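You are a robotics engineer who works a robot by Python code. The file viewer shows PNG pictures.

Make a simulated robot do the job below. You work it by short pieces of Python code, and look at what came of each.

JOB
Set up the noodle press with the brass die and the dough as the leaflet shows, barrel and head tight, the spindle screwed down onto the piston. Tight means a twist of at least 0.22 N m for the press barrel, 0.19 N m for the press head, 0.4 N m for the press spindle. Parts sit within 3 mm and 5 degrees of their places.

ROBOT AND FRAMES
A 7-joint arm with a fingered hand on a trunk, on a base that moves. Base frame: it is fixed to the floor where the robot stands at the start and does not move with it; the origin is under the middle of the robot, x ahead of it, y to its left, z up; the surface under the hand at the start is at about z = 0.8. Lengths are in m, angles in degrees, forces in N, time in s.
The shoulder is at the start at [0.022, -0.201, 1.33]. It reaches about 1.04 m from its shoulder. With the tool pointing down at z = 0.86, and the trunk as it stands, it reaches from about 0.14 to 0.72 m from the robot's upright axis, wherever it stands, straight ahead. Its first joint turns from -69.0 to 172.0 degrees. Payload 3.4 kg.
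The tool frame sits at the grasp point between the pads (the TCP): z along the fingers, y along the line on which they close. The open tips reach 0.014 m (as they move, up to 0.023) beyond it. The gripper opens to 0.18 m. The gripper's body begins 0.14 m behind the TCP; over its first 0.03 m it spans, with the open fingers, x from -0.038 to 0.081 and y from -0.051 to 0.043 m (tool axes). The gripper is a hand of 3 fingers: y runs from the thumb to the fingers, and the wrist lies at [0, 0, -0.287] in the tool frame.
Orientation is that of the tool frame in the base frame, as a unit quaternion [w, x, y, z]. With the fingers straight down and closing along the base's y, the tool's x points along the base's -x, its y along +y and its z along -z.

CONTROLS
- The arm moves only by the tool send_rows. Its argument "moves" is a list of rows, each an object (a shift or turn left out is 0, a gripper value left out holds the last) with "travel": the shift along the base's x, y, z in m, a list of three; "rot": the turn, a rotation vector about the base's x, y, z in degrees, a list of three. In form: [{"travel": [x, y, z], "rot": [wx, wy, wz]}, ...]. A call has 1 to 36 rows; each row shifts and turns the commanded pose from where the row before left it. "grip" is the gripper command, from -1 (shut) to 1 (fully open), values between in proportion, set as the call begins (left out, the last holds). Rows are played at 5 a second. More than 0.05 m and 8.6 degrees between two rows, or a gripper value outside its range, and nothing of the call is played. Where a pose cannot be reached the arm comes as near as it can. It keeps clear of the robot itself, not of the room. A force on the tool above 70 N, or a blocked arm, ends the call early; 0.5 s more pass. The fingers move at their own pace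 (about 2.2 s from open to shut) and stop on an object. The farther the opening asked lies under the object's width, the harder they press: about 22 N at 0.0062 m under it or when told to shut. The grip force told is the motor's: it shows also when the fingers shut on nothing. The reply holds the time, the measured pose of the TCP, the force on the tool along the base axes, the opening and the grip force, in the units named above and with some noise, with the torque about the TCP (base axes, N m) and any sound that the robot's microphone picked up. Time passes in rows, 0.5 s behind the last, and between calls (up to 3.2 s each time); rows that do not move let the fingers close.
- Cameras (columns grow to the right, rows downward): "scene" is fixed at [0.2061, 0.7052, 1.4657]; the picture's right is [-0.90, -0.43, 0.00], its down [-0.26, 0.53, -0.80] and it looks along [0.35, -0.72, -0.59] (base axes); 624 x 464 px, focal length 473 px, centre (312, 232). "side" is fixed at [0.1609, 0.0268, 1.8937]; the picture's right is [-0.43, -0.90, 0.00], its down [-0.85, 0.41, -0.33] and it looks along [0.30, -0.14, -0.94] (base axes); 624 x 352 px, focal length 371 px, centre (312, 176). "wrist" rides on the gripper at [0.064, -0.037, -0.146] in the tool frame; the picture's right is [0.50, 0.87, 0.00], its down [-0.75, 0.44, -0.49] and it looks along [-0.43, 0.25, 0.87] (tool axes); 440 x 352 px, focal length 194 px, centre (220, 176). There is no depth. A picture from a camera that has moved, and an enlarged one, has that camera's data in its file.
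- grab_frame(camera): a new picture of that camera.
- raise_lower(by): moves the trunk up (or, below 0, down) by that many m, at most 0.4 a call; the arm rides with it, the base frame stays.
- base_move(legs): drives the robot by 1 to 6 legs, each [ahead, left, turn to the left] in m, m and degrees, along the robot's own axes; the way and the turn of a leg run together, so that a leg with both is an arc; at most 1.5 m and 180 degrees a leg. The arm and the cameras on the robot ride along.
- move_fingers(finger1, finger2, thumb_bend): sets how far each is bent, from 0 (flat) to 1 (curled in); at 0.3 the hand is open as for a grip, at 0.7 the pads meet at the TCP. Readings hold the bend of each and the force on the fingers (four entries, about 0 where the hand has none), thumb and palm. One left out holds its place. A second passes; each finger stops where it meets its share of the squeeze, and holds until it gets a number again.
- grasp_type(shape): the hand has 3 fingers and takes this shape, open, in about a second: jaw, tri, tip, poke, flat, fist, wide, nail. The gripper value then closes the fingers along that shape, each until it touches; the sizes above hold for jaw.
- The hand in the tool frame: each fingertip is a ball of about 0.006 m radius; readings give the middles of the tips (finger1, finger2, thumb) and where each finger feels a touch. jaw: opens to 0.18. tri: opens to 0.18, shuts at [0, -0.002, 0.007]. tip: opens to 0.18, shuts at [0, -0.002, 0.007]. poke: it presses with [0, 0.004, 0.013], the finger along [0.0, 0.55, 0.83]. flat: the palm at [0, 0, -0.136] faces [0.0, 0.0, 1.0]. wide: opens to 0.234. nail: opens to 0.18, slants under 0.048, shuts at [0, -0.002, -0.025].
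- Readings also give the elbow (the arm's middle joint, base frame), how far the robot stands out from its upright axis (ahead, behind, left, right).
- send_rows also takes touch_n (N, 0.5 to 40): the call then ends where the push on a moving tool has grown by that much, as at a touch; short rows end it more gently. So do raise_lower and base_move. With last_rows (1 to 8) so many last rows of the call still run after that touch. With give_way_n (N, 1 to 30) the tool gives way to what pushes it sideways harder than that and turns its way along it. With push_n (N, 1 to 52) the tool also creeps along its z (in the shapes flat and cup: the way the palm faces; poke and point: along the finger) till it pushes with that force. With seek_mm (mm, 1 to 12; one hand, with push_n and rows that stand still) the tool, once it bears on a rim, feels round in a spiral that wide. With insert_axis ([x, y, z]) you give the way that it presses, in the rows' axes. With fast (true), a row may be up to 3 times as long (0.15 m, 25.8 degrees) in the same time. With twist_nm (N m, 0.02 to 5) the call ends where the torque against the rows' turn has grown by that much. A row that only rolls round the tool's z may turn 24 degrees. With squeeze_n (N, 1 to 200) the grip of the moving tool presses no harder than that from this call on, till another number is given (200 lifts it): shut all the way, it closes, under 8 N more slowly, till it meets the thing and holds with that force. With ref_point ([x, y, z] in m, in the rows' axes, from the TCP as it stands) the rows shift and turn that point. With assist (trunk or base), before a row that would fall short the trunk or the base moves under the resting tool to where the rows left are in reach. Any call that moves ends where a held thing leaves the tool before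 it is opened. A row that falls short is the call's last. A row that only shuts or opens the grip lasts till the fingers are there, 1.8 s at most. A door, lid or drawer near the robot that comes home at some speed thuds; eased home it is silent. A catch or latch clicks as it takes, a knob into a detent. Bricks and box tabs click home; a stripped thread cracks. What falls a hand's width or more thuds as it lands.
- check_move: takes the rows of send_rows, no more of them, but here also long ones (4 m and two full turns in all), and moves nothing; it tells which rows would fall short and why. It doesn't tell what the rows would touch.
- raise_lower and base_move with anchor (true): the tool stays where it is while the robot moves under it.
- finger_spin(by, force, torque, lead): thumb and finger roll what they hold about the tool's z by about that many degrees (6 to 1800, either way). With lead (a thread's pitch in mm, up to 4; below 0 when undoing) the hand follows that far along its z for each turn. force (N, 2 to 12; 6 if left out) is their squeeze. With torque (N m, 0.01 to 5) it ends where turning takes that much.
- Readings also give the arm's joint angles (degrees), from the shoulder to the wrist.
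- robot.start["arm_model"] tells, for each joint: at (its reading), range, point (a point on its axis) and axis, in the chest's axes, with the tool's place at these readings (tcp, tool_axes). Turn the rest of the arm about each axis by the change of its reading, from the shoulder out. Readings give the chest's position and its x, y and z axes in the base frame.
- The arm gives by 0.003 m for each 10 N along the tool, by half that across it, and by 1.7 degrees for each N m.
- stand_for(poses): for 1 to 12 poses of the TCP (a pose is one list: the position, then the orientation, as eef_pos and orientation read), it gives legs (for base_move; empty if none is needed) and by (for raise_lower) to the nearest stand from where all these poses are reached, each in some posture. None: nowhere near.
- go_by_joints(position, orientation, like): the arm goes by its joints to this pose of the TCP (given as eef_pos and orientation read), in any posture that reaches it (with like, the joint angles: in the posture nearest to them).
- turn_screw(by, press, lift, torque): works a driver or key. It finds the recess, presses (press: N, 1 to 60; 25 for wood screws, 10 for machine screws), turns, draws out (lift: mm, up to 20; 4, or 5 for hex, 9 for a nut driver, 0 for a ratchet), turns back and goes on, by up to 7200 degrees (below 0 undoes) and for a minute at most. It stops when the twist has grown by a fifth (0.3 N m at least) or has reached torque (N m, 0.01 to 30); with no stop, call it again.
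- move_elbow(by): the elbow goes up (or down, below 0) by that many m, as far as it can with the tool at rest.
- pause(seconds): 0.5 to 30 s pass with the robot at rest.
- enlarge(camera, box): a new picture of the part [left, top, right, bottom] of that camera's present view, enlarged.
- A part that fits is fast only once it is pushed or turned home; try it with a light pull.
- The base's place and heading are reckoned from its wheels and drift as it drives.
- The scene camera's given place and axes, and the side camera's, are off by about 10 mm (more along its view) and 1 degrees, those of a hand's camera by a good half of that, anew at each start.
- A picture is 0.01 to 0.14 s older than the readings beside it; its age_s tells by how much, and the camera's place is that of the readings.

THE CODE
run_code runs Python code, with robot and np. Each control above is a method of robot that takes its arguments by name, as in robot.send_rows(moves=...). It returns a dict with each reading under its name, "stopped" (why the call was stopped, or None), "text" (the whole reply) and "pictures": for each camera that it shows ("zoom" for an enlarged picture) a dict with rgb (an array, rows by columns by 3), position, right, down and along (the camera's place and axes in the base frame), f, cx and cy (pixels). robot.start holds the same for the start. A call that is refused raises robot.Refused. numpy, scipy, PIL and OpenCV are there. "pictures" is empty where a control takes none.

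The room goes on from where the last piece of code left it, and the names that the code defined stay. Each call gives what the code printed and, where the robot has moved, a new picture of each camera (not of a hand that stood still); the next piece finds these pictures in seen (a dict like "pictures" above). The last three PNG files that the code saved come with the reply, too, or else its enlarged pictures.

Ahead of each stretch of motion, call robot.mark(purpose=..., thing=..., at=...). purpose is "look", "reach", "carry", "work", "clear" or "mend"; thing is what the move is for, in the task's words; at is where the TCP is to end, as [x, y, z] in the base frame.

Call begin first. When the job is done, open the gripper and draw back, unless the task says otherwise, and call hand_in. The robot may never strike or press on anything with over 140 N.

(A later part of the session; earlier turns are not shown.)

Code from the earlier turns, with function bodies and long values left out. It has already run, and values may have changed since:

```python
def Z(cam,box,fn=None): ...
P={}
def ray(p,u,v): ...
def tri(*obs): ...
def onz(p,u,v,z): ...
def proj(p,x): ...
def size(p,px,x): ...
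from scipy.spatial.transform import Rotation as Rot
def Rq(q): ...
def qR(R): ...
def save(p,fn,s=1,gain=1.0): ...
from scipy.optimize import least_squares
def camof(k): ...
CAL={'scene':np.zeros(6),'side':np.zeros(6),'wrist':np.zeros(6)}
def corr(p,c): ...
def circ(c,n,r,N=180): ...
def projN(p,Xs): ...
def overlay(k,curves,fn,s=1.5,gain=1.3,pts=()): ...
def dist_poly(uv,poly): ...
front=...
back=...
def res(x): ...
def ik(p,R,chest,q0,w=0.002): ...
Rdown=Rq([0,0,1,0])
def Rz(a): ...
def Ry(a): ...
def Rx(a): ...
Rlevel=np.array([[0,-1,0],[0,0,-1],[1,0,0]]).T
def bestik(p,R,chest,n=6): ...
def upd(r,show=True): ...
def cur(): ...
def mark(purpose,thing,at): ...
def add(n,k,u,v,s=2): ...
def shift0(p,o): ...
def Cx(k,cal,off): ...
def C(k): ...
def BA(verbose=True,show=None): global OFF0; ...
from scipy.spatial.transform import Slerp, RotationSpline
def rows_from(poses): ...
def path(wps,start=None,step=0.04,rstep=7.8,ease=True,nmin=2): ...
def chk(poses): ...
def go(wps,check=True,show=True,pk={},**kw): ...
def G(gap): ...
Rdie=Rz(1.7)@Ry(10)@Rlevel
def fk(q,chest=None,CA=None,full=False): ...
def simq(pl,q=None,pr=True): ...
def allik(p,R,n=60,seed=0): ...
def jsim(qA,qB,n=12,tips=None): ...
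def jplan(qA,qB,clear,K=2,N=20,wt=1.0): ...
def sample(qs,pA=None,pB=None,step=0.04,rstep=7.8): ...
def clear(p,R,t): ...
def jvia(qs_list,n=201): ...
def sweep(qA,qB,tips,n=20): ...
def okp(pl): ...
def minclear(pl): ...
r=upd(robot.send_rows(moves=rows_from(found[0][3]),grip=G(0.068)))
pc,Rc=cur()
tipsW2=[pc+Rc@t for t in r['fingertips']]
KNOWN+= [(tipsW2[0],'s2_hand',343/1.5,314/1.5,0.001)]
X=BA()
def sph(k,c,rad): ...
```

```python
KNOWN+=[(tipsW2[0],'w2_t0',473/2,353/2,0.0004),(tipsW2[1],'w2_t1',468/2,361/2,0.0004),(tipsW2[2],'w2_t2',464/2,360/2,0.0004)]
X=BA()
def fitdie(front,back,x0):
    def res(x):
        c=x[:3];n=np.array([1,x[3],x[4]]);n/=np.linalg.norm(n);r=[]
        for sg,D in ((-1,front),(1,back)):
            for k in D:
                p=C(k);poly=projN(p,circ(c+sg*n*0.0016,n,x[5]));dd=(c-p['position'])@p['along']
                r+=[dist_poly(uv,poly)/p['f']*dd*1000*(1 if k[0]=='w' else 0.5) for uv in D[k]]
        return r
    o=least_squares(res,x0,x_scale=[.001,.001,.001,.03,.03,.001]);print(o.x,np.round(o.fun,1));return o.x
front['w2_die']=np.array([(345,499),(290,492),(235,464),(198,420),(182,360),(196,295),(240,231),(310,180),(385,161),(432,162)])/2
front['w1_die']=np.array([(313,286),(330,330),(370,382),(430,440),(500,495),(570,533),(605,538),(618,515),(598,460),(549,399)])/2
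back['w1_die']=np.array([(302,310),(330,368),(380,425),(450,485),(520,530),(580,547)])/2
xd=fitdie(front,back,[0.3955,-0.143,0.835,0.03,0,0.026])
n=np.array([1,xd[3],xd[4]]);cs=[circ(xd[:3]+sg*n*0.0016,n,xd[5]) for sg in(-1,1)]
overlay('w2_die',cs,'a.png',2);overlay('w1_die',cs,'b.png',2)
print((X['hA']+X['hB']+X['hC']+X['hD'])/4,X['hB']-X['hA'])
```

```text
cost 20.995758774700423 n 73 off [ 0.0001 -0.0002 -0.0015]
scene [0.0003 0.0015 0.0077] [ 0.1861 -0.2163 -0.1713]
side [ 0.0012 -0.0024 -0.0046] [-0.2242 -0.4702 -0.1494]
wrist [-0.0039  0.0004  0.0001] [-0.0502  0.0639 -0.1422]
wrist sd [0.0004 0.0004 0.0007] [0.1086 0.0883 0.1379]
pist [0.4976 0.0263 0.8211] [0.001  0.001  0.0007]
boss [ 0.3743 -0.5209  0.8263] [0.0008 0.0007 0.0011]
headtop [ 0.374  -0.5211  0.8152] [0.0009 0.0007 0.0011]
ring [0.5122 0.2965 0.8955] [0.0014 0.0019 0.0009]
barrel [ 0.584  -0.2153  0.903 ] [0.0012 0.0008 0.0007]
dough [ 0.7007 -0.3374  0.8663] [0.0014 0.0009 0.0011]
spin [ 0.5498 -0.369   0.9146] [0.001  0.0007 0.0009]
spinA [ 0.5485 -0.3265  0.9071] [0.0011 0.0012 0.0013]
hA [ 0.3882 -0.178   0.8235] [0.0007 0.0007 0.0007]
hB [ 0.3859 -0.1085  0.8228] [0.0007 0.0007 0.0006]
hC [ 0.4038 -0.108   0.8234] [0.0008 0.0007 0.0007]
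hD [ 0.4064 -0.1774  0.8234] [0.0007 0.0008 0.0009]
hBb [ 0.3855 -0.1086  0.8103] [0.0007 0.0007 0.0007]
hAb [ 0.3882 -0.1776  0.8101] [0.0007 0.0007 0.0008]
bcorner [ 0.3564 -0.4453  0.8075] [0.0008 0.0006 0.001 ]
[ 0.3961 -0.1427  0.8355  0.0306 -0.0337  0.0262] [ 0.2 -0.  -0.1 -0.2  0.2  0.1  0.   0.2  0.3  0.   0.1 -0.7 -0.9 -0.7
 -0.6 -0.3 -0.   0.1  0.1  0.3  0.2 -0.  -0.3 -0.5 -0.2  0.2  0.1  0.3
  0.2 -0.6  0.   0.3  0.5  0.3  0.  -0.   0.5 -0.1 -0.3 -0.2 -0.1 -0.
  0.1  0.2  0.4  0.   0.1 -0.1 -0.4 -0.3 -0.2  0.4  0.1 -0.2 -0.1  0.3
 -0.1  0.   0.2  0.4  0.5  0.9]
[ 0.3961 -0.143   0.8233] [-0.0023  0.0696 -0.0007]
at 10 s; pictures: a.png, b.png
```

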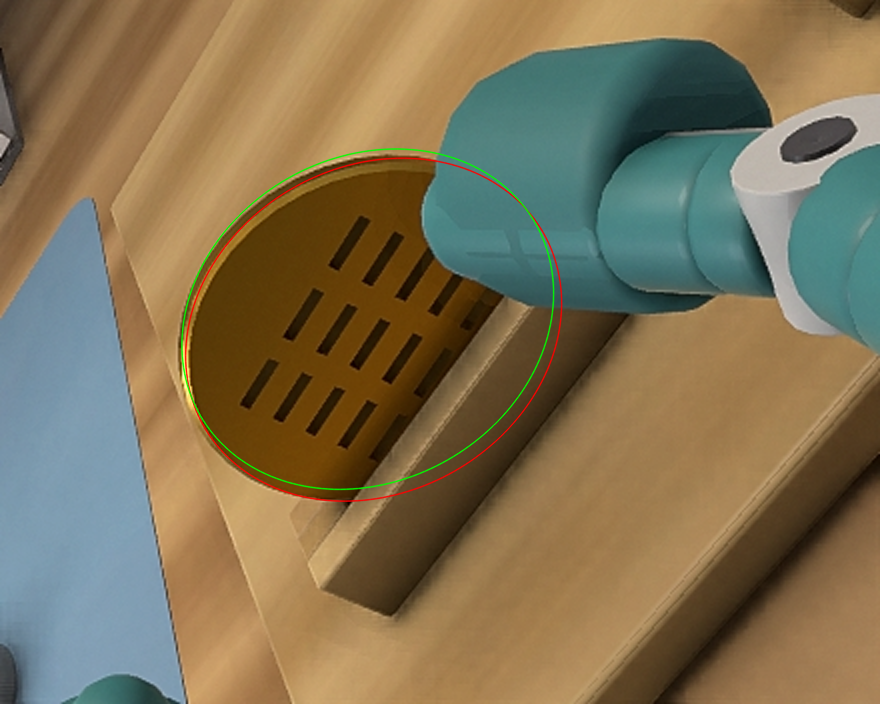

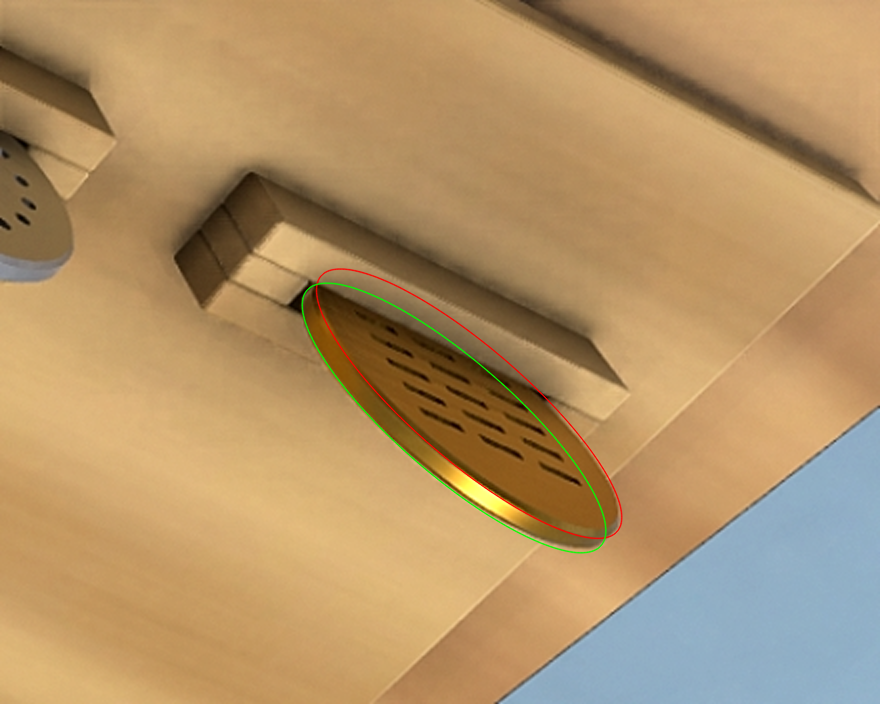

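```python
Rdie=Rz(1.2)@Ry(3)@Rlevel
grasp=np.array([0.3901,-0.1430,0.8525])
pl=path([([0.372,-0.1433,0.877],Rdie),(grasp+[0,0,0.011],Rdie)],step=0.016,rstep=3);print(okp(pl+[(grasp,Rdie)]))
r=upd(robot.send_rows(moves=rows_from(pl),squeeze_n=10))
pc,Rc=cur();print(pc-grasp,Rot.from_matrix(Rc@Rdie.T).as_rotvec(degrees=True))
tw=[pc+Rc@t for t in r['fingertips']];print(tw)
P['w3_die']=Z('wrist',[190,110,320,230]);overlay('w3_die',cs+[sph('w3_die',t,0.006) for t in tw],'a.png',2)
P['s3_die']=Z('scene',[372,200,442,262]);overlay('s3_die',cs+[sph('s3_die',t,0.006) for t in tw],'b.png',1.5)
P['d3_die']=Z('side',[305,185,365,225]);overlay('d3_die',cs+[sph('d3_die',t,0.006) for t in tw],'c.png',1.5)
```

```text
(True, 'every row is in reach')
stopped: None
time_s: 12.3 | eef_pos: [0.3893, -0.1433, 0.863] | orientation: [-0.49, 0.519, -0.507, 0.483] | ft_force: [0.0, 0.0, 0.1] | wrist_torque: [0.01, 0.01, 0.01] | finger_gap: 0.0677 | gripper_force: 0.2 | shape: jaw | bend: [0.55, 0.55, 0.55] | finger forces: [0.0, 0.0, 0.1, 0.1, 0.0, 0.0] | fingertips: [[0.0349, 0.0208, 0.0076], [-0.035, 0.0206, 0.0068], [-0.0002, -0.0407, 0.0068]] | joint angles: [28.4, 79.9, -113.1, 119.4, -84.0, -87.1, -39.3] | joints allow a turn about the tool's z of: [210.0, -130.0] | robot x, y, heading: [0.0322, 0.1818, 0.2] | chest position: [0.0481, 0.1759, 1.2286]
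[-0.0008 -0.0003  0.0105] [-0.2583  0.0348 -0.1041]
[array([ 0.3965, -0.1782,  0.842 ]), array([ 0.3943, -0.1083,  0.8419]), array([ 0.3982, -0.1427,  0.9033])]
at 12 s; pictures: scene, wrist, side, a.png, b.png, c.png
```

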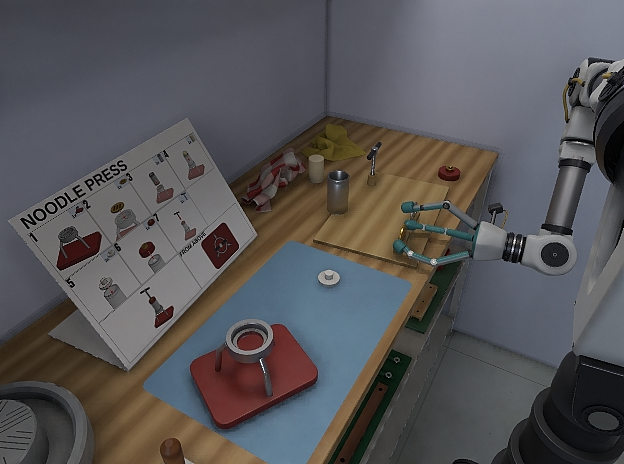

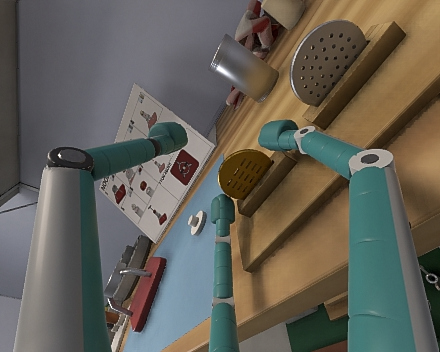

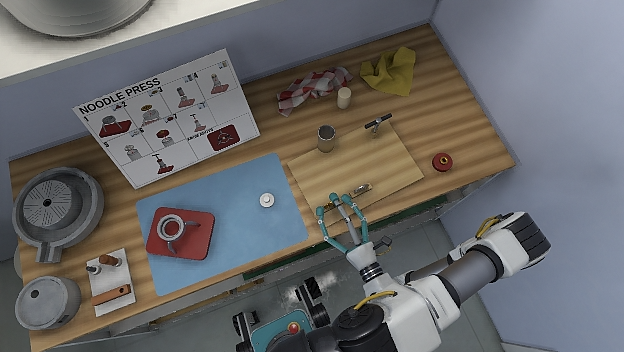

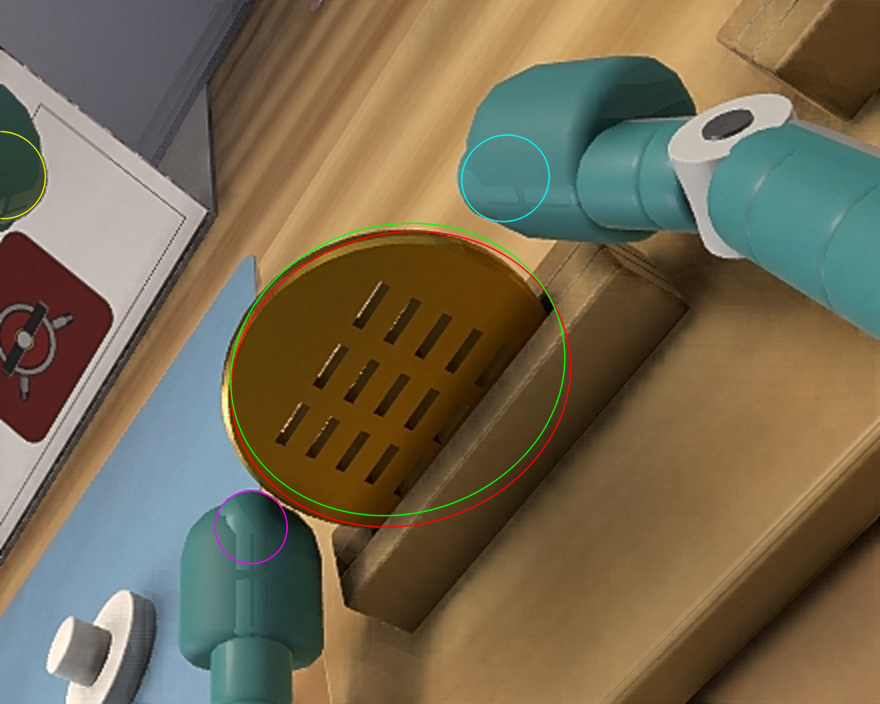

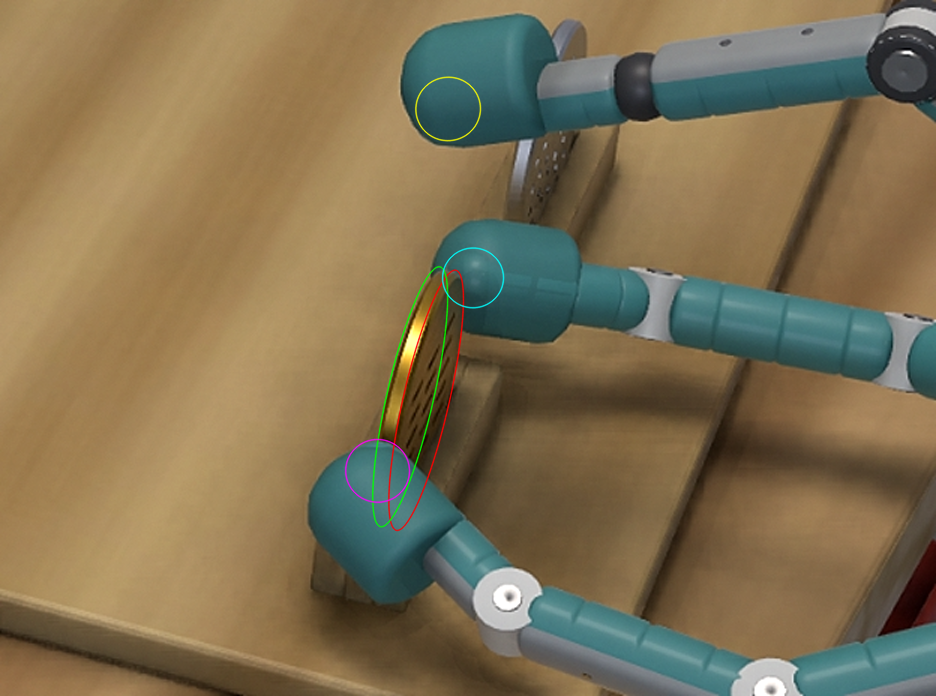

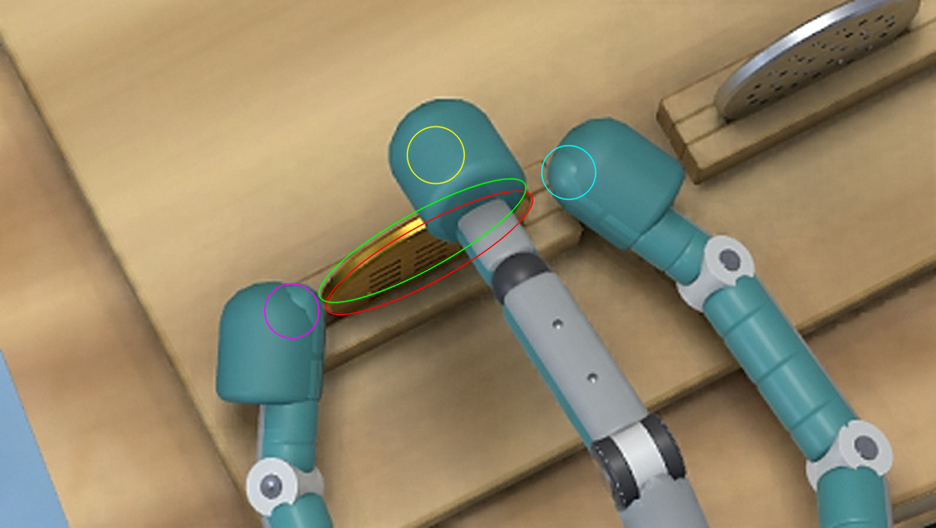

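```python
front['w3_die']=np.array([(335,523),(285,508),(245,468),(226,410),(232,350),(266,295),(330,250),(410,235),(470,247),(515,277),(540,312)])/2
xd=fitdie(front,back,xd)
xd3=fitdie({k:front[k] for k in('w3_die','w2_die','w1_die')},{k:back[k] for k in ('w1_die',)},xd)
grasp=np.array([0.3901,-0.1426,0.8528])
pc,Rc=cur()
pl=path([(grasp,Rdie)],step=0.002,ease=False)
r=upd(robot.send_rows(moves=rows_from(pl),touch_n=2.5))
pc,Rc=cur();print(pc-grasp,Rot.from_matrix(Rc@Rdie.T).as_rotvec(degrees=True))
tw=[pc+Rc@t for t in r['fingertips']];print(tw)
n=np.array([1,xd[3],xd[4]]);cs=[circ(xd[:3]+sg*n*0.0016,n,xd[5]) for sg in(-1,1)]
P['w4_die']=Z('wrist',[180,110,310,230]);overlay('w4_die',cs+[sph('w4_die',t,0.006) for t in tw],'a.png',2)
P['s4_die']=Z('scene',[372,200,442,262]);overlay('s4_die',cs+[sph('s4_die',t,0.006) for t in tw],'b.png',1.5)
P['d4_die']=Z('side',[305,185,365,225]);overlay('d4_die',cs+[sph('d4_die',t,0.006) for t in tw],'c.png',1.5)
```

```text
[ 0.3963 -0.142   0.8361  0.0404 -0.0198  0.026 ] [ 0.1 -0.3 -0.5 -0.6  0.2  0.1 -0.   0.1  0.3 -0.3  0.3 -0.6 -0.9 -0.7
 -0.5  0.4  0.2  0.1 -0.1  0.2  0.4  0.4  0.2 -0.   0.1  0.2 -0.1 -0.2
 -0.4 -1.3 -0.   0.4  0.6  0.3  0.1  0.3  1.1  0.1 -0.4 -0.3 -1.2 -1.
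 -0.5 -0.5 -0.3 -0.2  0.1  0.4  0.9  1.3 -0.1 -0.1 -0.1  0.1  0.2  0.4
 -0.2  0.2 -0.  -0.4 -0.3 -0.   0.5  0.1 -0.2 -0.2  0.3 -0.6  0.1  0.3
  0.4  0.5  1.1]
[ 0.3963 -0.142   0.8363  0.0424  0.0013  0.026 ] [-0.3 -1.1 -0.8 -0.3 -0.4 -0.4 -0.3  0.1  0.4  0.8  1.2  0.1  0.4  0.6
  0.4  0.   0.1  0.1 -0.2 -0.2 -0.4 -1.3  0.1  0.3  0.3 -0.1 -0.3  0.1
  1.5  0.1 -0.7 -0.5  0.1  0.1  0.1  0.1  0.9]
stopped: None
time_s: 13.9 | eef_pos: [0.3893, -0.1423, 0.8528] | orientation: [-0.491, 0.519, -0.506, 0.483] | ft_force: [0.2, 0.4, 0.2] | wrist_torque: [-0.02, -0.01, -0.03] | finger_gap: 0.0677 | gripper_force: 0.0 | shape: jaw | bend: [0.55, 0.55, 0.55] | finger forces: [0.0, 0.1, 0.0, 0.0, 0.0, 0.1] | fingertips: [[0.0349, 0.0208, 0.0076], [-0.035, 0.0206, 0.0068], [-0.0002, -0.0407, 0.0068]] | joint angles: [28.0, 78.5, -113.0, 117.7, -83.8, -87.6, -38.8] | joints allow a turn about the tool's z of: [210.0, -130.0] | robot x, y, heading: [0.0321, 0.1818, 0.2] | chest position: [0.0481, 0.1759, 1.2286]
[-0.0008  0.0003  0.    ] [-0.2541 -0.0797  0.0105]
[array([ 0.3966, -0.1771,  0.8318]), array([ 0.3943, -0.1073,  0.8317]), array([ 0.3982, -0.1417,  0.8931])]
at 14 s; pictures: scene, wrist, side, a.png, b.png, c.png
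```

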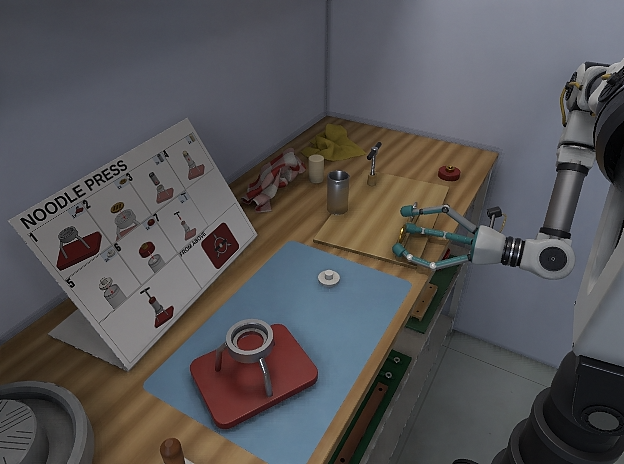

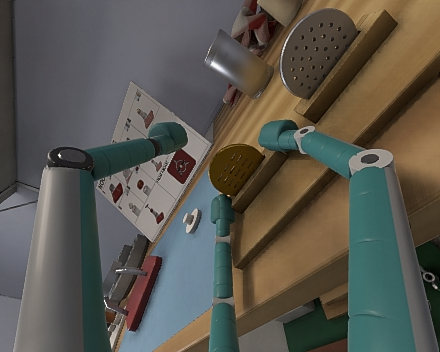

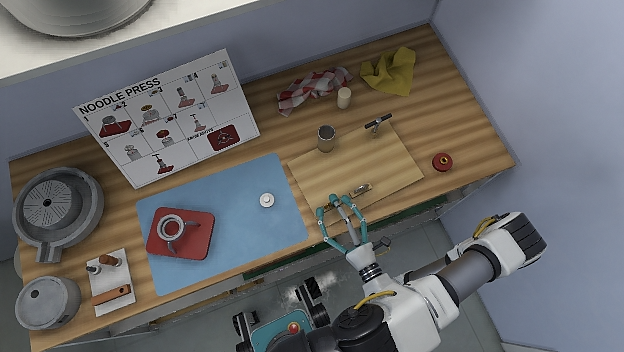

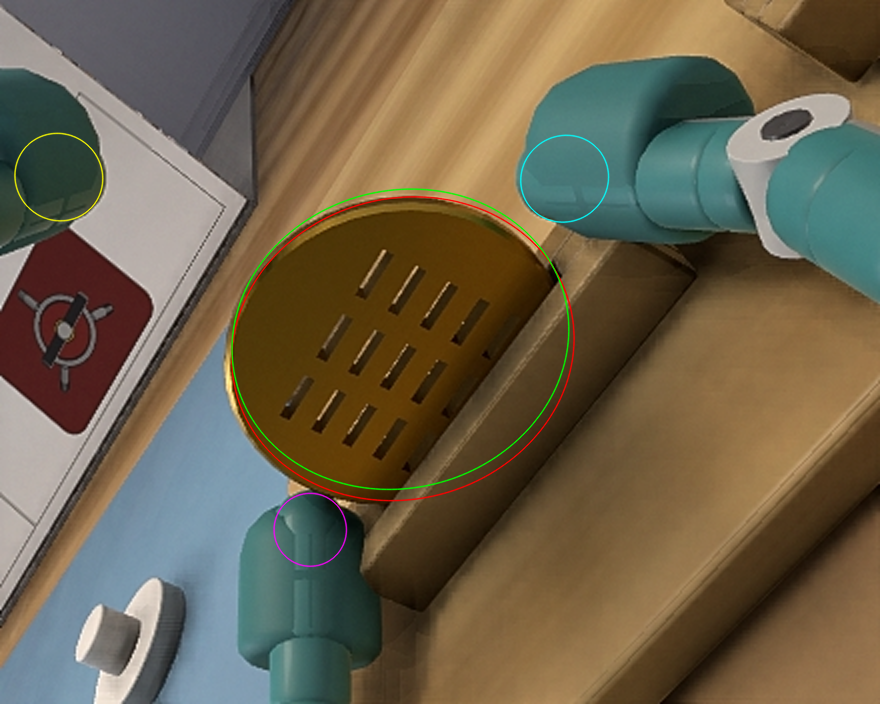

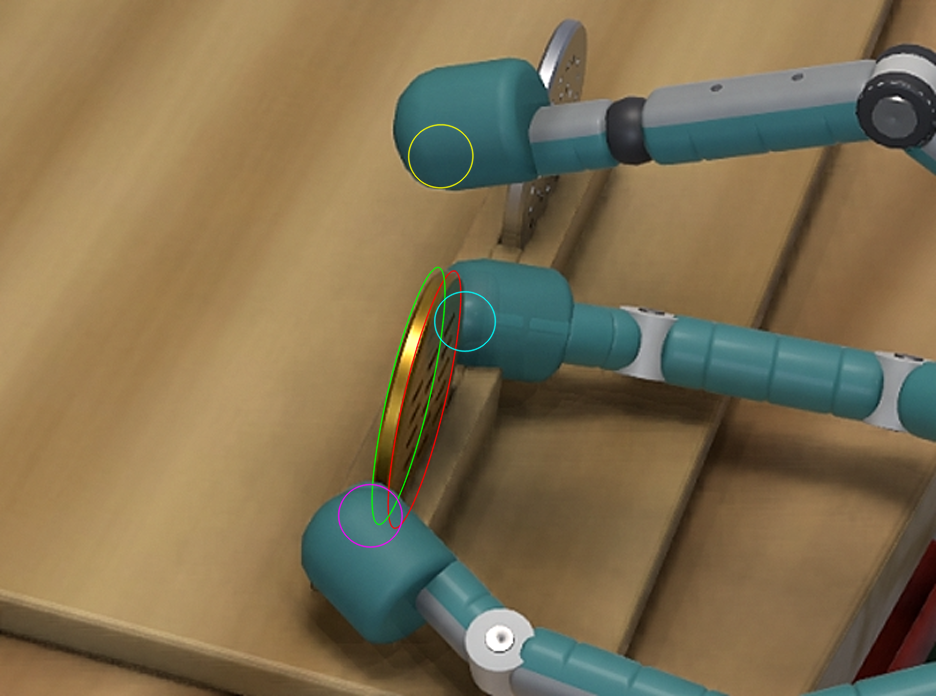

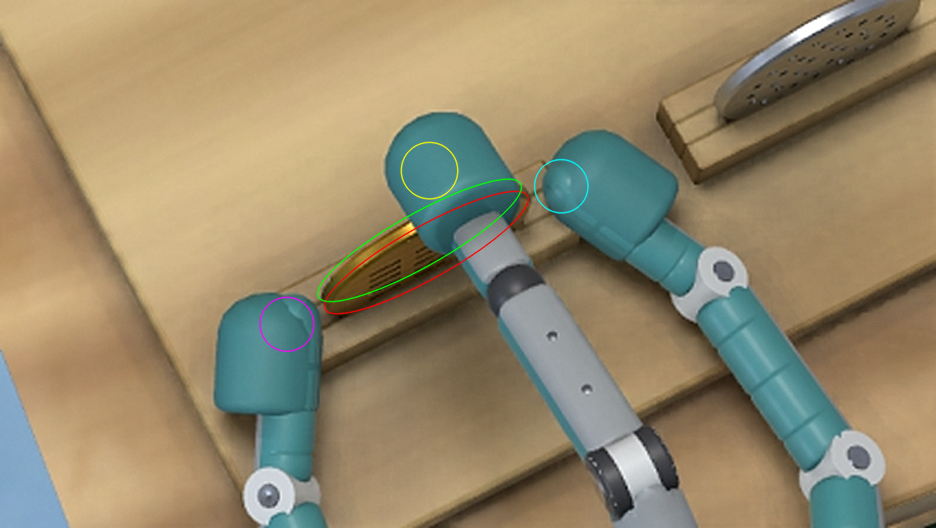

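```python
r=upd(robot.send_rows(moves=[{'travel':[0.0012,0.0002,-0.0012]}],grip=G(0.0645),squeeze_n=10))
r=upd(robot.move_fingers(finger1=0.6,finger2=0.6,thumb_bend=0.645))
pc,Rc=cur();tw=[pc+Rc@t for t in r['fingertips']];print(tw,[np.linalg.norm(t-xd[:3]) for t in tw])
P['w5_die']=Z('wrist',[170,110,300,230]);overlay('w5_die',cs+[sph('w5_die',t,0.006) for t in tw],'a.png',2)
P['s5_die']=Z('scene',[372,200,442,262]);overlay('s5_die',cs+[sph('s5_die',t,0.006) for t in tw],'b.png',1.5)
```

```text
stopped: None
time_s: 14.6 | eef_pos: [0.3913, -0.1426, 0.8508] | orientation: [-0.49, 0.519, -0.507, 0.483] | ft_force: [0.6, 0.2, 0.3] | wrist_torque: [-0.01, 0.02, 0.03] | finger_gap: 0.0645 | gripper_force: 0.0 | shape: jaw | bend: [0.56, 0.56, 0.55] | finger forces: [0.1, 0.1, 0.1, 0.0, 0.1, 0.0] | fingertips: [[0.0331, 0.0191, 0.0065], [-0.032, 0.0176, 0.0065], [-0.0005, -0.0386, 0.0071]] | joint angles: [28.0, 78.3, -112.9, 117.5, -83.7, -87.5, -38.8] | joints allow a turn about the tool's z of: [210.0, -130.0] | robot x, y, heading: [0.0322, 0.1818, 0.2] | chest position: [0.0481, 0.1759, 1.2286]
stopped: None
time_s: 15.9 | eef_pos: [0.3912, -0.1426, 0.8509] | orientation: [-0.49, 0.519, -0.507, 0.483] | ft_force: [-0.3, -0.2, 0.2] | mean force: [-0.5, 0.05, 0.2] | wrist_torque: [-0.01, 0.01, 0.03] | finger_gap: 0.0332 | gripper_force: 4.7 | shape: fingers | bend: [0.57, 0.57, 0.64] | finger forces: [4.3, 4.1, 0.0, 0.1, 0.0, 0.0] | fingertips: [[0.0301, 0.0181, 0.0086], [-0.0302, 0.0169, 0.0088], [-0.0003, -0.02, 0.0066]] | touch: [[0.0261, 0.0175, 0.0078], [-0.0257, 0.016, 0.0081], -] | joint angles: [28.0, 78.3, -112.9, 117.5, -83.7, -87.5, -38.8] | robot x, y, heading: [0.0322, 0.1818, 0.2] | chest position: [0.0481, 0.1759, 1.2286]
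[array([ 0.3994, -0.1726,  0.8325]), array([ 0.3985, -0.1123,  0.8334]), array([ 0.3988, -0.1421,  0.8705])] [np.float64(0.030955708565982298), np.float64(0.029914880318154924), np.float64(0.034526987896373325)]
at 16 s; pictures: scene, wrist, side, a.png, b.png
```

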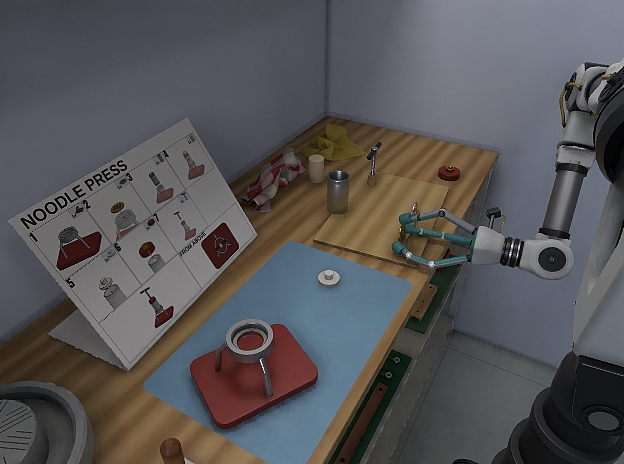

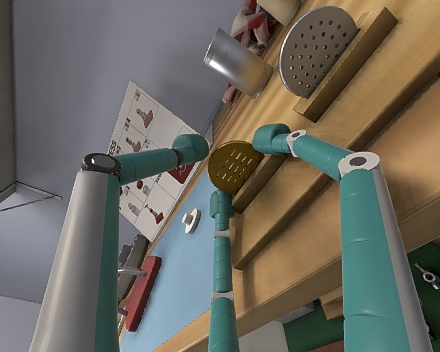

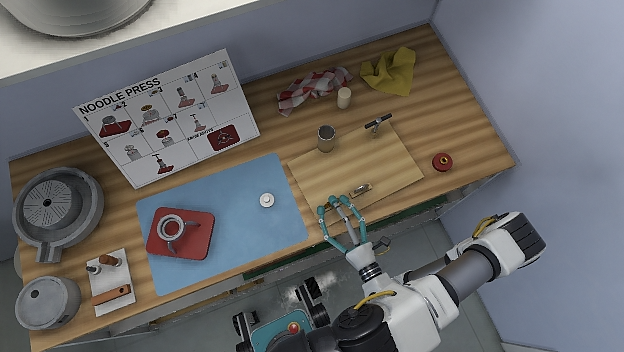

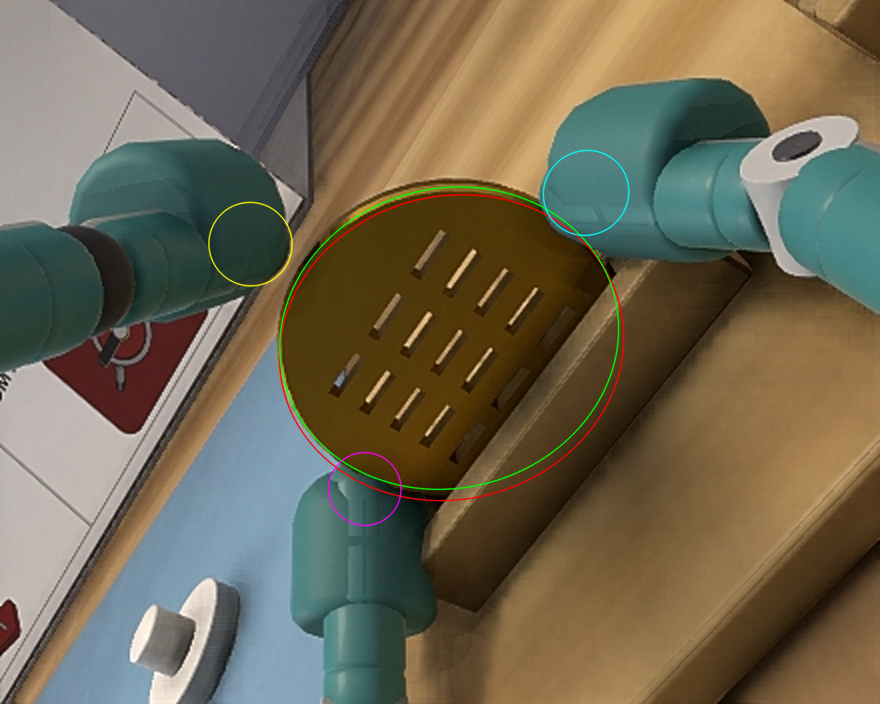

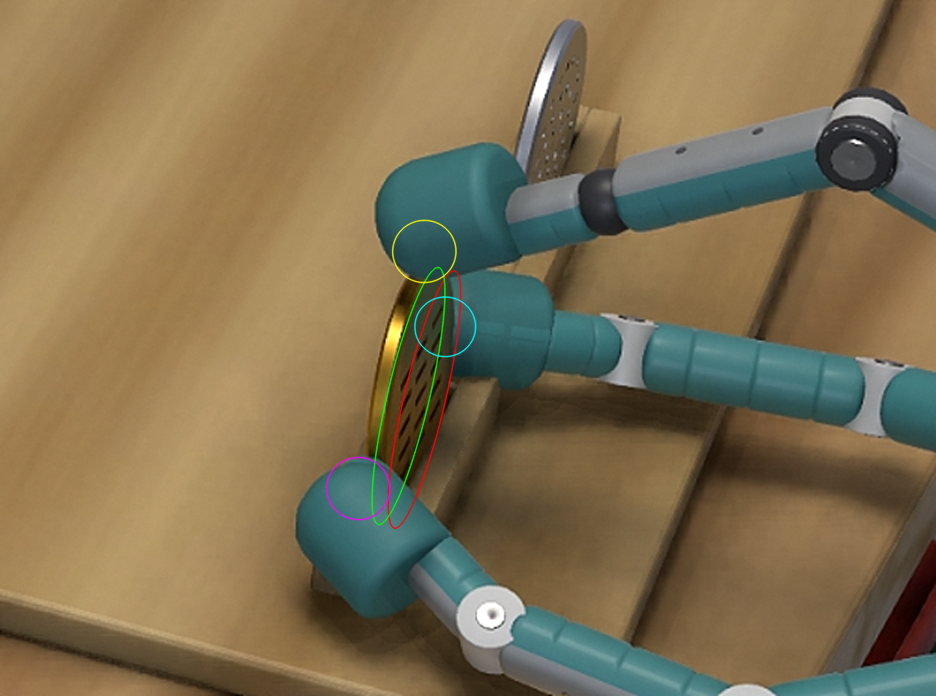

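```python
P['s5_die2']=Z('scene',[380,220,426,256]); save(P['s5_die2'],'a.png',1.5,1.5)
P['d5_die']=Z('side',[312,190,352,215]); save(P['d5_die'],'b.png',1.5,1.5)
P['w5_die2']=Z('wrist',[200,132,280,202]); save(P['w5_die2'],'c.png',2,2.0)
```

```text
at 16 s; pictures: a.png, b.png, c.png
```

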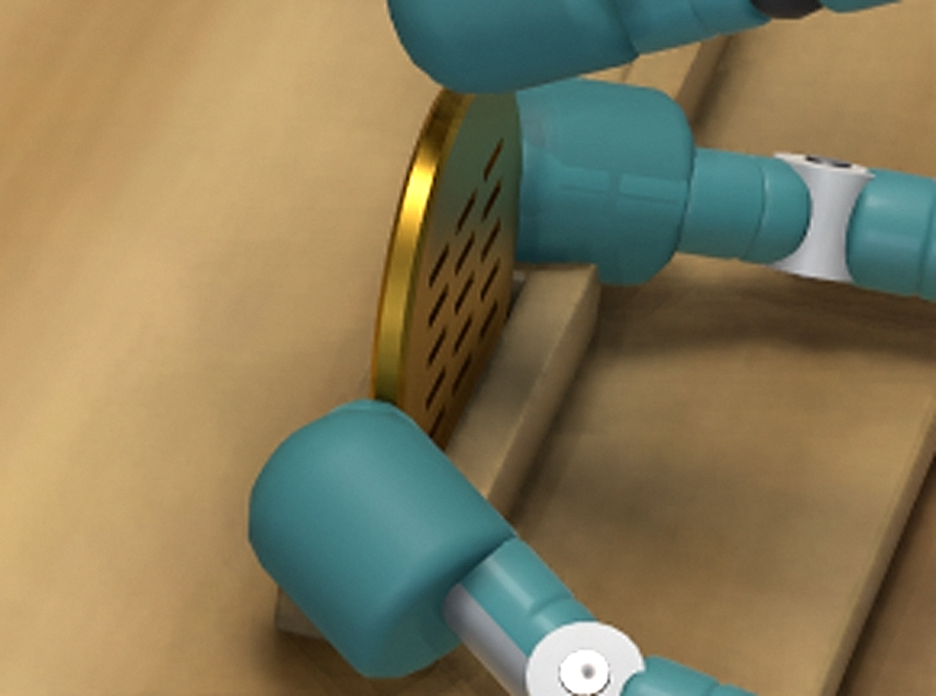

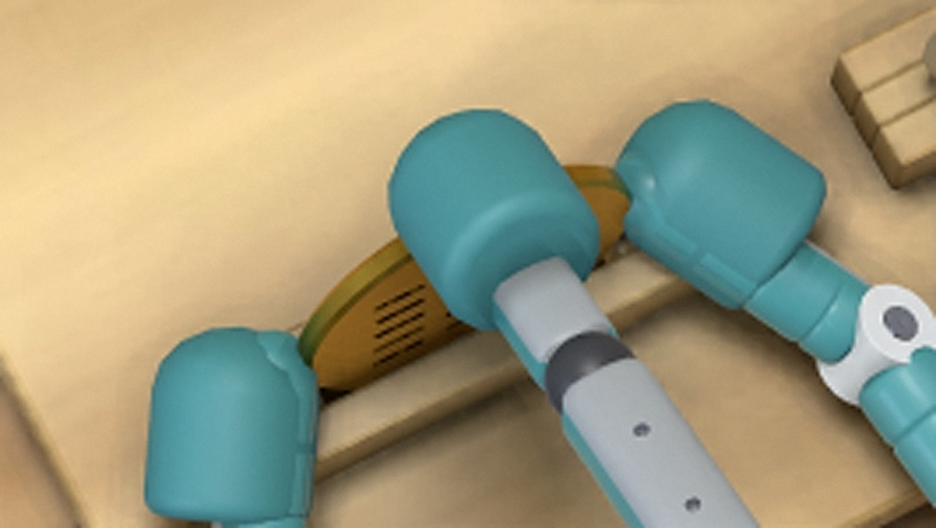

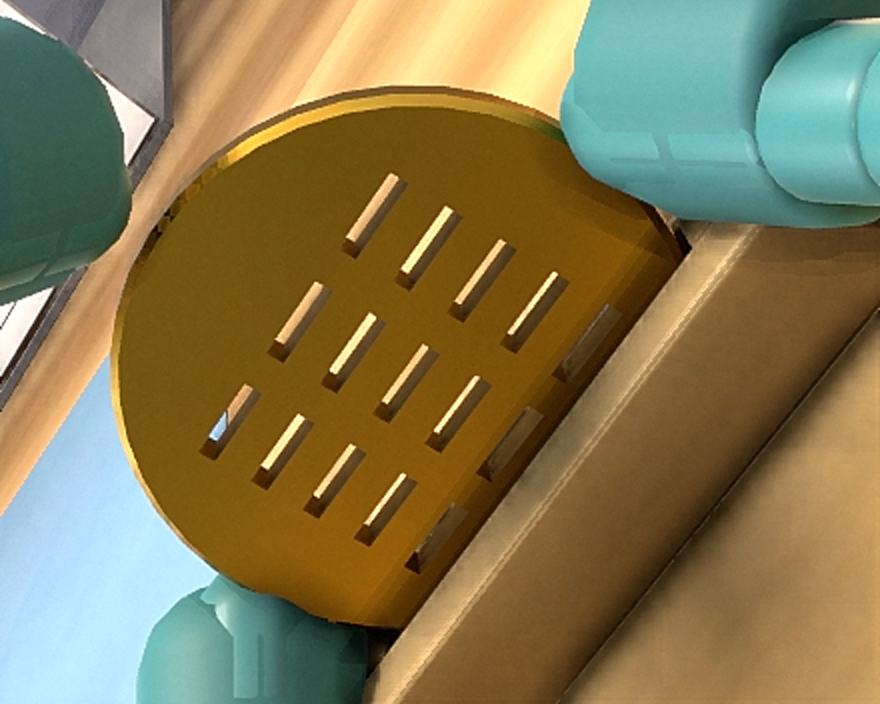

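```python
f5={'s5_die2':np.array([(519,110),(523,170),(518,260),(507,325),(478,385),(444,445),(402,395),(407,310),(424,220),(447,150),(474,97)])/1.5,
'w5_die2':np.array([(385,629),(320,621),(260,596),(200,555),(150,490),(120,415),(114,340),(137,265),(190,190),(270,130),(350,100),(430,94),(500,108),(555,130),(668,222),(686,250)])/2,
'd5_die':np.array([(313,365),(335,322),(372,285),(410,257),(590,187),(618,190)])/1.5}
b5={'s5_die2':np.array([(372,395),(376,310),(393,220),(416,145),(443,93)])/1.5,'d5_die':np.array([(300,335),(325,297),(360,264),(398,237),(570,165),(605,167)])/1.5}
x5=fitdie(f5,b5,xd+[0.002,0,0,0,-0.08,0])
print('lean',np.degrees(np.arctan(-x5[4])))
def intool(x,pc,Rc):
    n=np.array([1,x[3],x[4]]);n/=np.linalg.norm(n);return Rc.T@(x[:3]-pc),Rc.T@n
print(intool(x5,pc,Rc))
```

```text
[ 0.3977 -0.1426  0.8363  0.0354 -0.0814  0.026 ] [-0.  -0.2 -0.4 -0.4  0.4  1.2  0.1 -0.2 -0.3 -0.1  0.1 -0.2 -0.3 -0.1
 -0.   0.2  0.1 -0.2 -0.1  0.  -0.1 -0.2 -0.1  0.3  0.4 -0.1 -0.3  0.9
  0.4  0.1  0.   0.2  0.1 -0.  -0.3 -0.4 -0.3 -0.   0.4  0.1 -0.  -0.1
 -0.1 -0.1]
lean 4.65120896351252
(array([0.    , 0.0142, 0.0073]), array([-0.0166,  0.028 ,  0.9995]))
at 16 s; pictures: none, as the robot has not moved
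```

```python
r=upd(robot.move_fingers(thumb_bend=0.667))
P['w6_die']=Z('wrist',[200,132,280,202]); save(P['w6_die'],'a.png',2,2.0)
```

```text
stopped: None
time_s: 16.9 | eef_pos: [0.3903, -0.1419, 0.8512] | orientation: [-0.49, 0.518, -0.507, 0.484] | ft_force: [0.0, 0.6, 1.8] | mean force: [0.21, 0.02, 0.34] | wrist_torque: [0.01, -0.01, -0.01] | finger_gap: 0.0297 | gripper_force: 7.6 | shape: fingers | bend: [0.57, 0.58, 0.66] | finger forces: [5.4, 5.9, 0.0, 0.1, 3.9, 0.0] | fingertips: [[0.031, 0.0182, 0.0075], [-0.0295, 0.0179, 0.0082], [-0.0001, -0.0155, 0.0067]] | touch: [[0.0257, 0.0172, 0.0082], [-0.026, 0.0181, 0.0078], [0.0005, -0.0112, 0.0064]] | joint angles: [28.0, 78.3, -112.9, 117.5, -83.7, -87.5, -38.8] | robot x, y, heading: [0.0322, 0.1818, 0.2] | chest position: [0.048, 0.176, 1.2287]
at 17 s; pictures: scene, wrist, side, a.png
```

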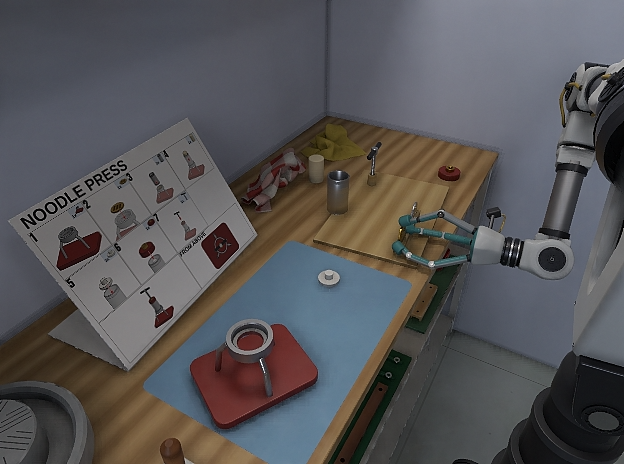

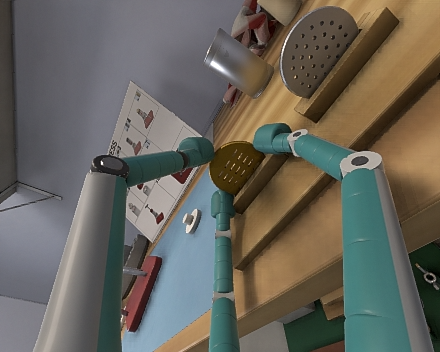

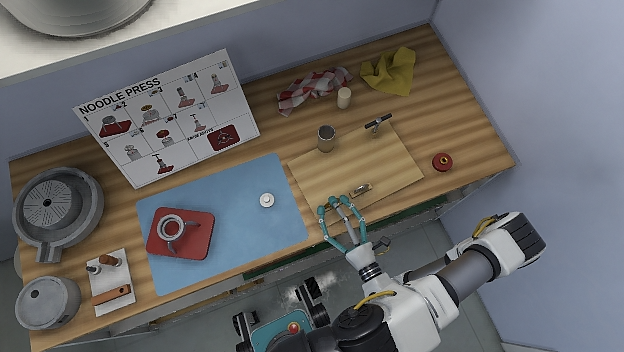

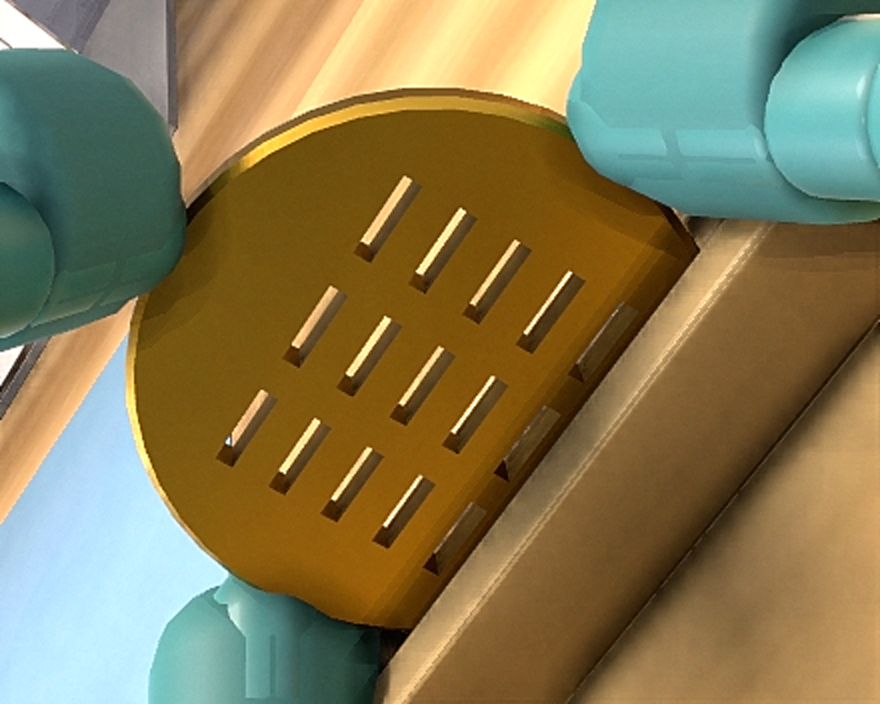

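```python
mark('carry','brass die',[0.512,0.2965,0.912])
r=upd(robot.send_rows(moves=[{'travel':[0.0001,0,0.003]},{'travel':[0.0003,0,0.006]},{'travel':[0.0004,0,0.009]},{'travel':[0.0005,0,0.012]},{'travel':[0.001,0,0.012]},{'travel':[0.001,0,0.008]}]))
P['w7_die']=Z('wrist',[200,132,280,202]); save(P['w7_die'],'a.png',2,2.0)
P['s7_die']=Z('scene',[372,190,442,262]); save(P['s7_die'],'b.png',1.5,1.5)
```

```text
stopped: None
time_s: 18.5 | eef_pos: [0.3945, -0.14, 0.9017] | orientation: [-0.494, 0.519, -0.505, 0.481] | ft_force: [-0.2, 0.2, -1.1] | wrist_torque: [0.04, 0.01, 0.01] | finger_gap: 0.0296 | gripper_force: 6.8 | shape: fingers | bend: [0.57, 0.57, 0.66] | finger forces: [5.5, 5.5, 0.0, 0.0, 2.8, 0.0] | fingertips: [[0.0306, 0.0187, 0.0082], [-0.0287, 0.0177, 0.008], [-0.0005, -0.0139, 0.0066]] | touch: [[0.0256, 0.0183, 0.0084], [-0.026, 0.0182, 0.0083], [0.0015, -0.0095, 0.0069]] | joint angles: [29.1, 84.9, -111.3, 125.4, -84.6, -84.0, -40.6] | joints allow a turn about the tool's z of: [210.0, -130.0] | robot x, y, heading: [0.0322, 0.1818, 0.2] | chest position: [0.0481, 0.1759, 1.2286]
at 18 s; pictures: scene, wrist, side, a.png, b.png
```

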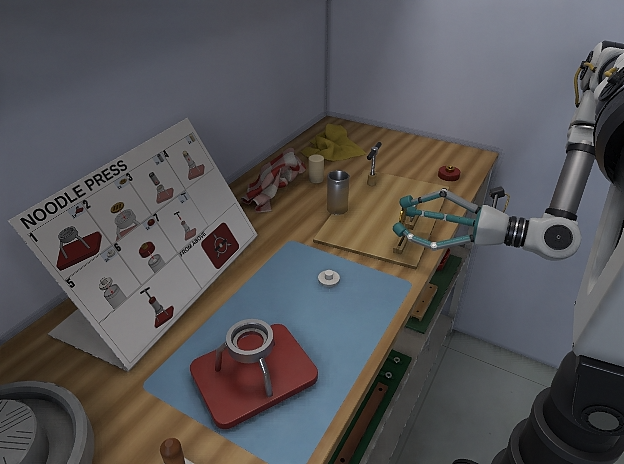

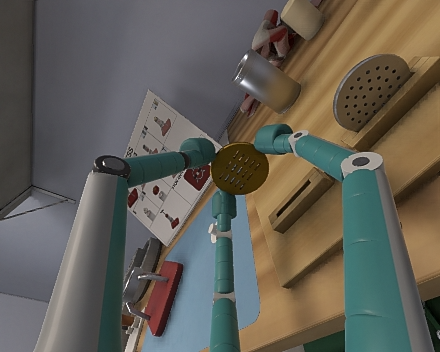

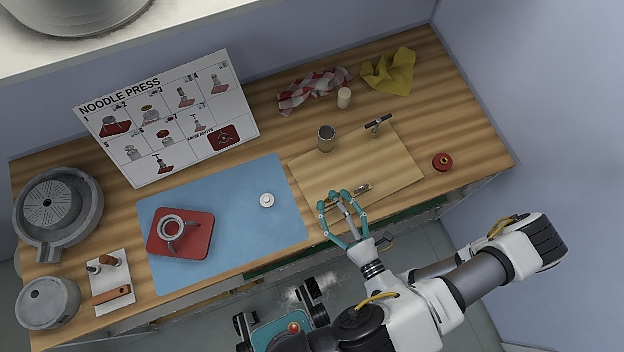

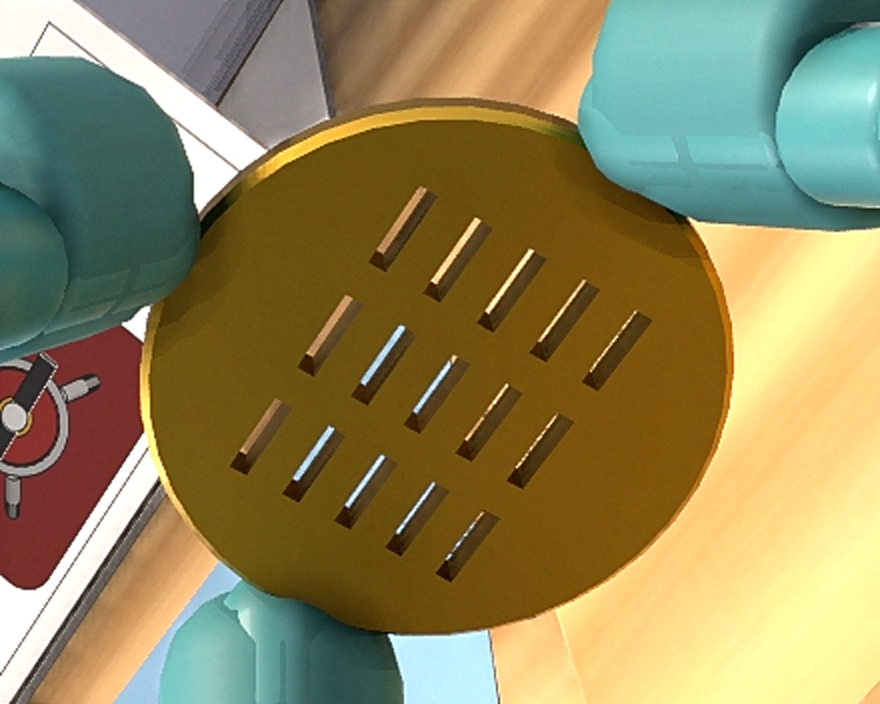

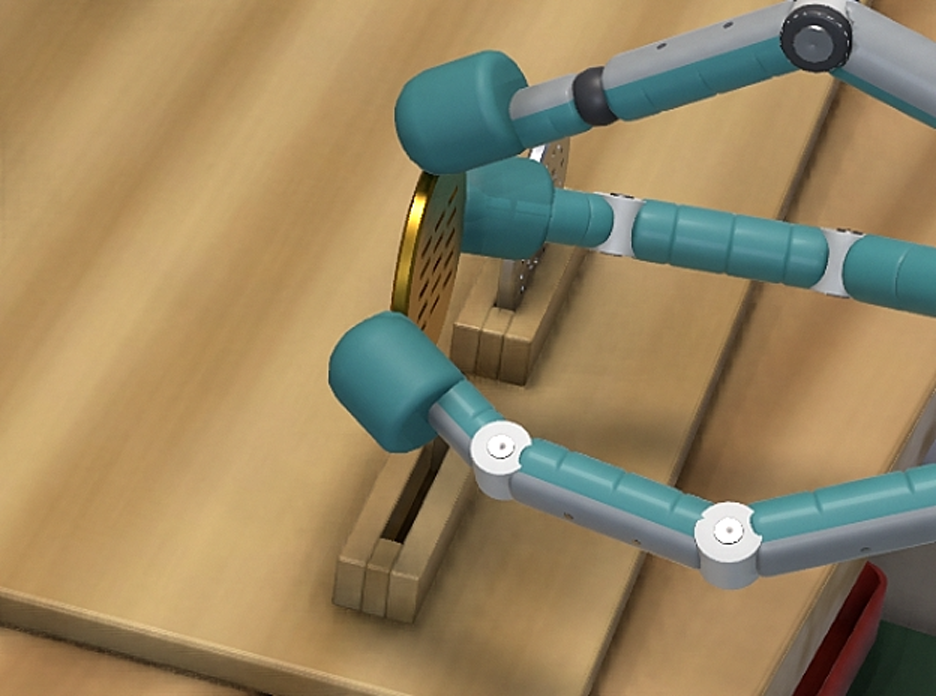

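```python
pc,Rc=cur()
ringc=X['ring'].copy()
def RD(yaw): return Rz(yaw)@Rdown
dieT=np.array([0.0,0.0165,0.008])
RT=RD(185);tgt=ringc-RT@dieT+[-0.012,-0.03,0.06];print(tgt)
rng=np.random.default_rng(2);found=[]
sl=Slerp([0,1],Rot.from_matrix([Rc,RT]))
print(np.degrees(Rot.from_matrix(RT@Rc.T).magnitude()))
for i in range(60):
    s=rng.uniform(0.35,0.65)
    Rm=Rot.from_rotvec(rng.normal(0,12,3),degrees=True).as_matrix()@sl(s).as_matrix()
    pm=np.array([rng.uniform(0.45,0.6),rng.uniform(-0.08,0.15),rng.uniform(0.94,1.02)])
    pl=path([(pm,Rm),(tgt,RT)],step=0.035,rstep=7);ok,t=okp(pl)
    if ok: found.append((pm,Rm,pl));print(len(found)-1,len(pl),pm,Rm[:,2],round(s,2))
    elif i<8: print(t[:150])
```

```text
[0.4988 0.2829 0.9635]
120.4583391187552
would fall short: row 13, 14, 15, 16 (row 13: joint 6, 7 at its end (1 is at the shoulder); short by 0.013 m and 5.0 degrees; another posture of the a
would fall short: row 13, 14, 15, 16, 17, 18, 19 (row 13: joint 2, 4 at its end (1 is at the shoulder); short by 0.009 m and 3.0 degrees; another post
would fall short: row 13, 14, 15, 16, 17 (row 13: joint 2, 4 at its end (1 is at the shoulder); short by 0.031 m and 7.0 degrees; another posture of t
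would fall short: row 17, 18, 19, 20, 21 (row 17: joint 1, 2 at its end (1 is at the shoulder); short by 0.011 m and 2.0 degrees; another posture of t
would fall short: row 5, 6, 7, 8, 9, 10, 11, 12, 13, 14, 15, 16, 17, 18, 19, 20 (row 5: joint 4 at its end (1 is at the shoulder); short by 0.004 m an
would fall short: row 5, 6, 7, 8, 9, 10, 11, 12, 13, 14, 15, 16, 17, 18, 19, 21 (row 5: joint 4 at its end (1 is at the shoulder); short by 0.027 m an
would fall short: row 19, 20, 21, 22, 23 (row 19: joint 2, 7 at its end (1 is at the shoulder); short by 0.01 m and 2.0 degrees; another posture of th
would fall short: row 21, 22, 23 (row 21: joint 7 at its end (1 is at the shoulder); short by 0.012 m and 3.0 degrees; another posture of the arm reac
0 22 [ 0.5837 -0.024   0.9775] [ 0.5447  0.5198 -0.6582] 0.36
at 18 s; pictures: scene, wrist, side
```

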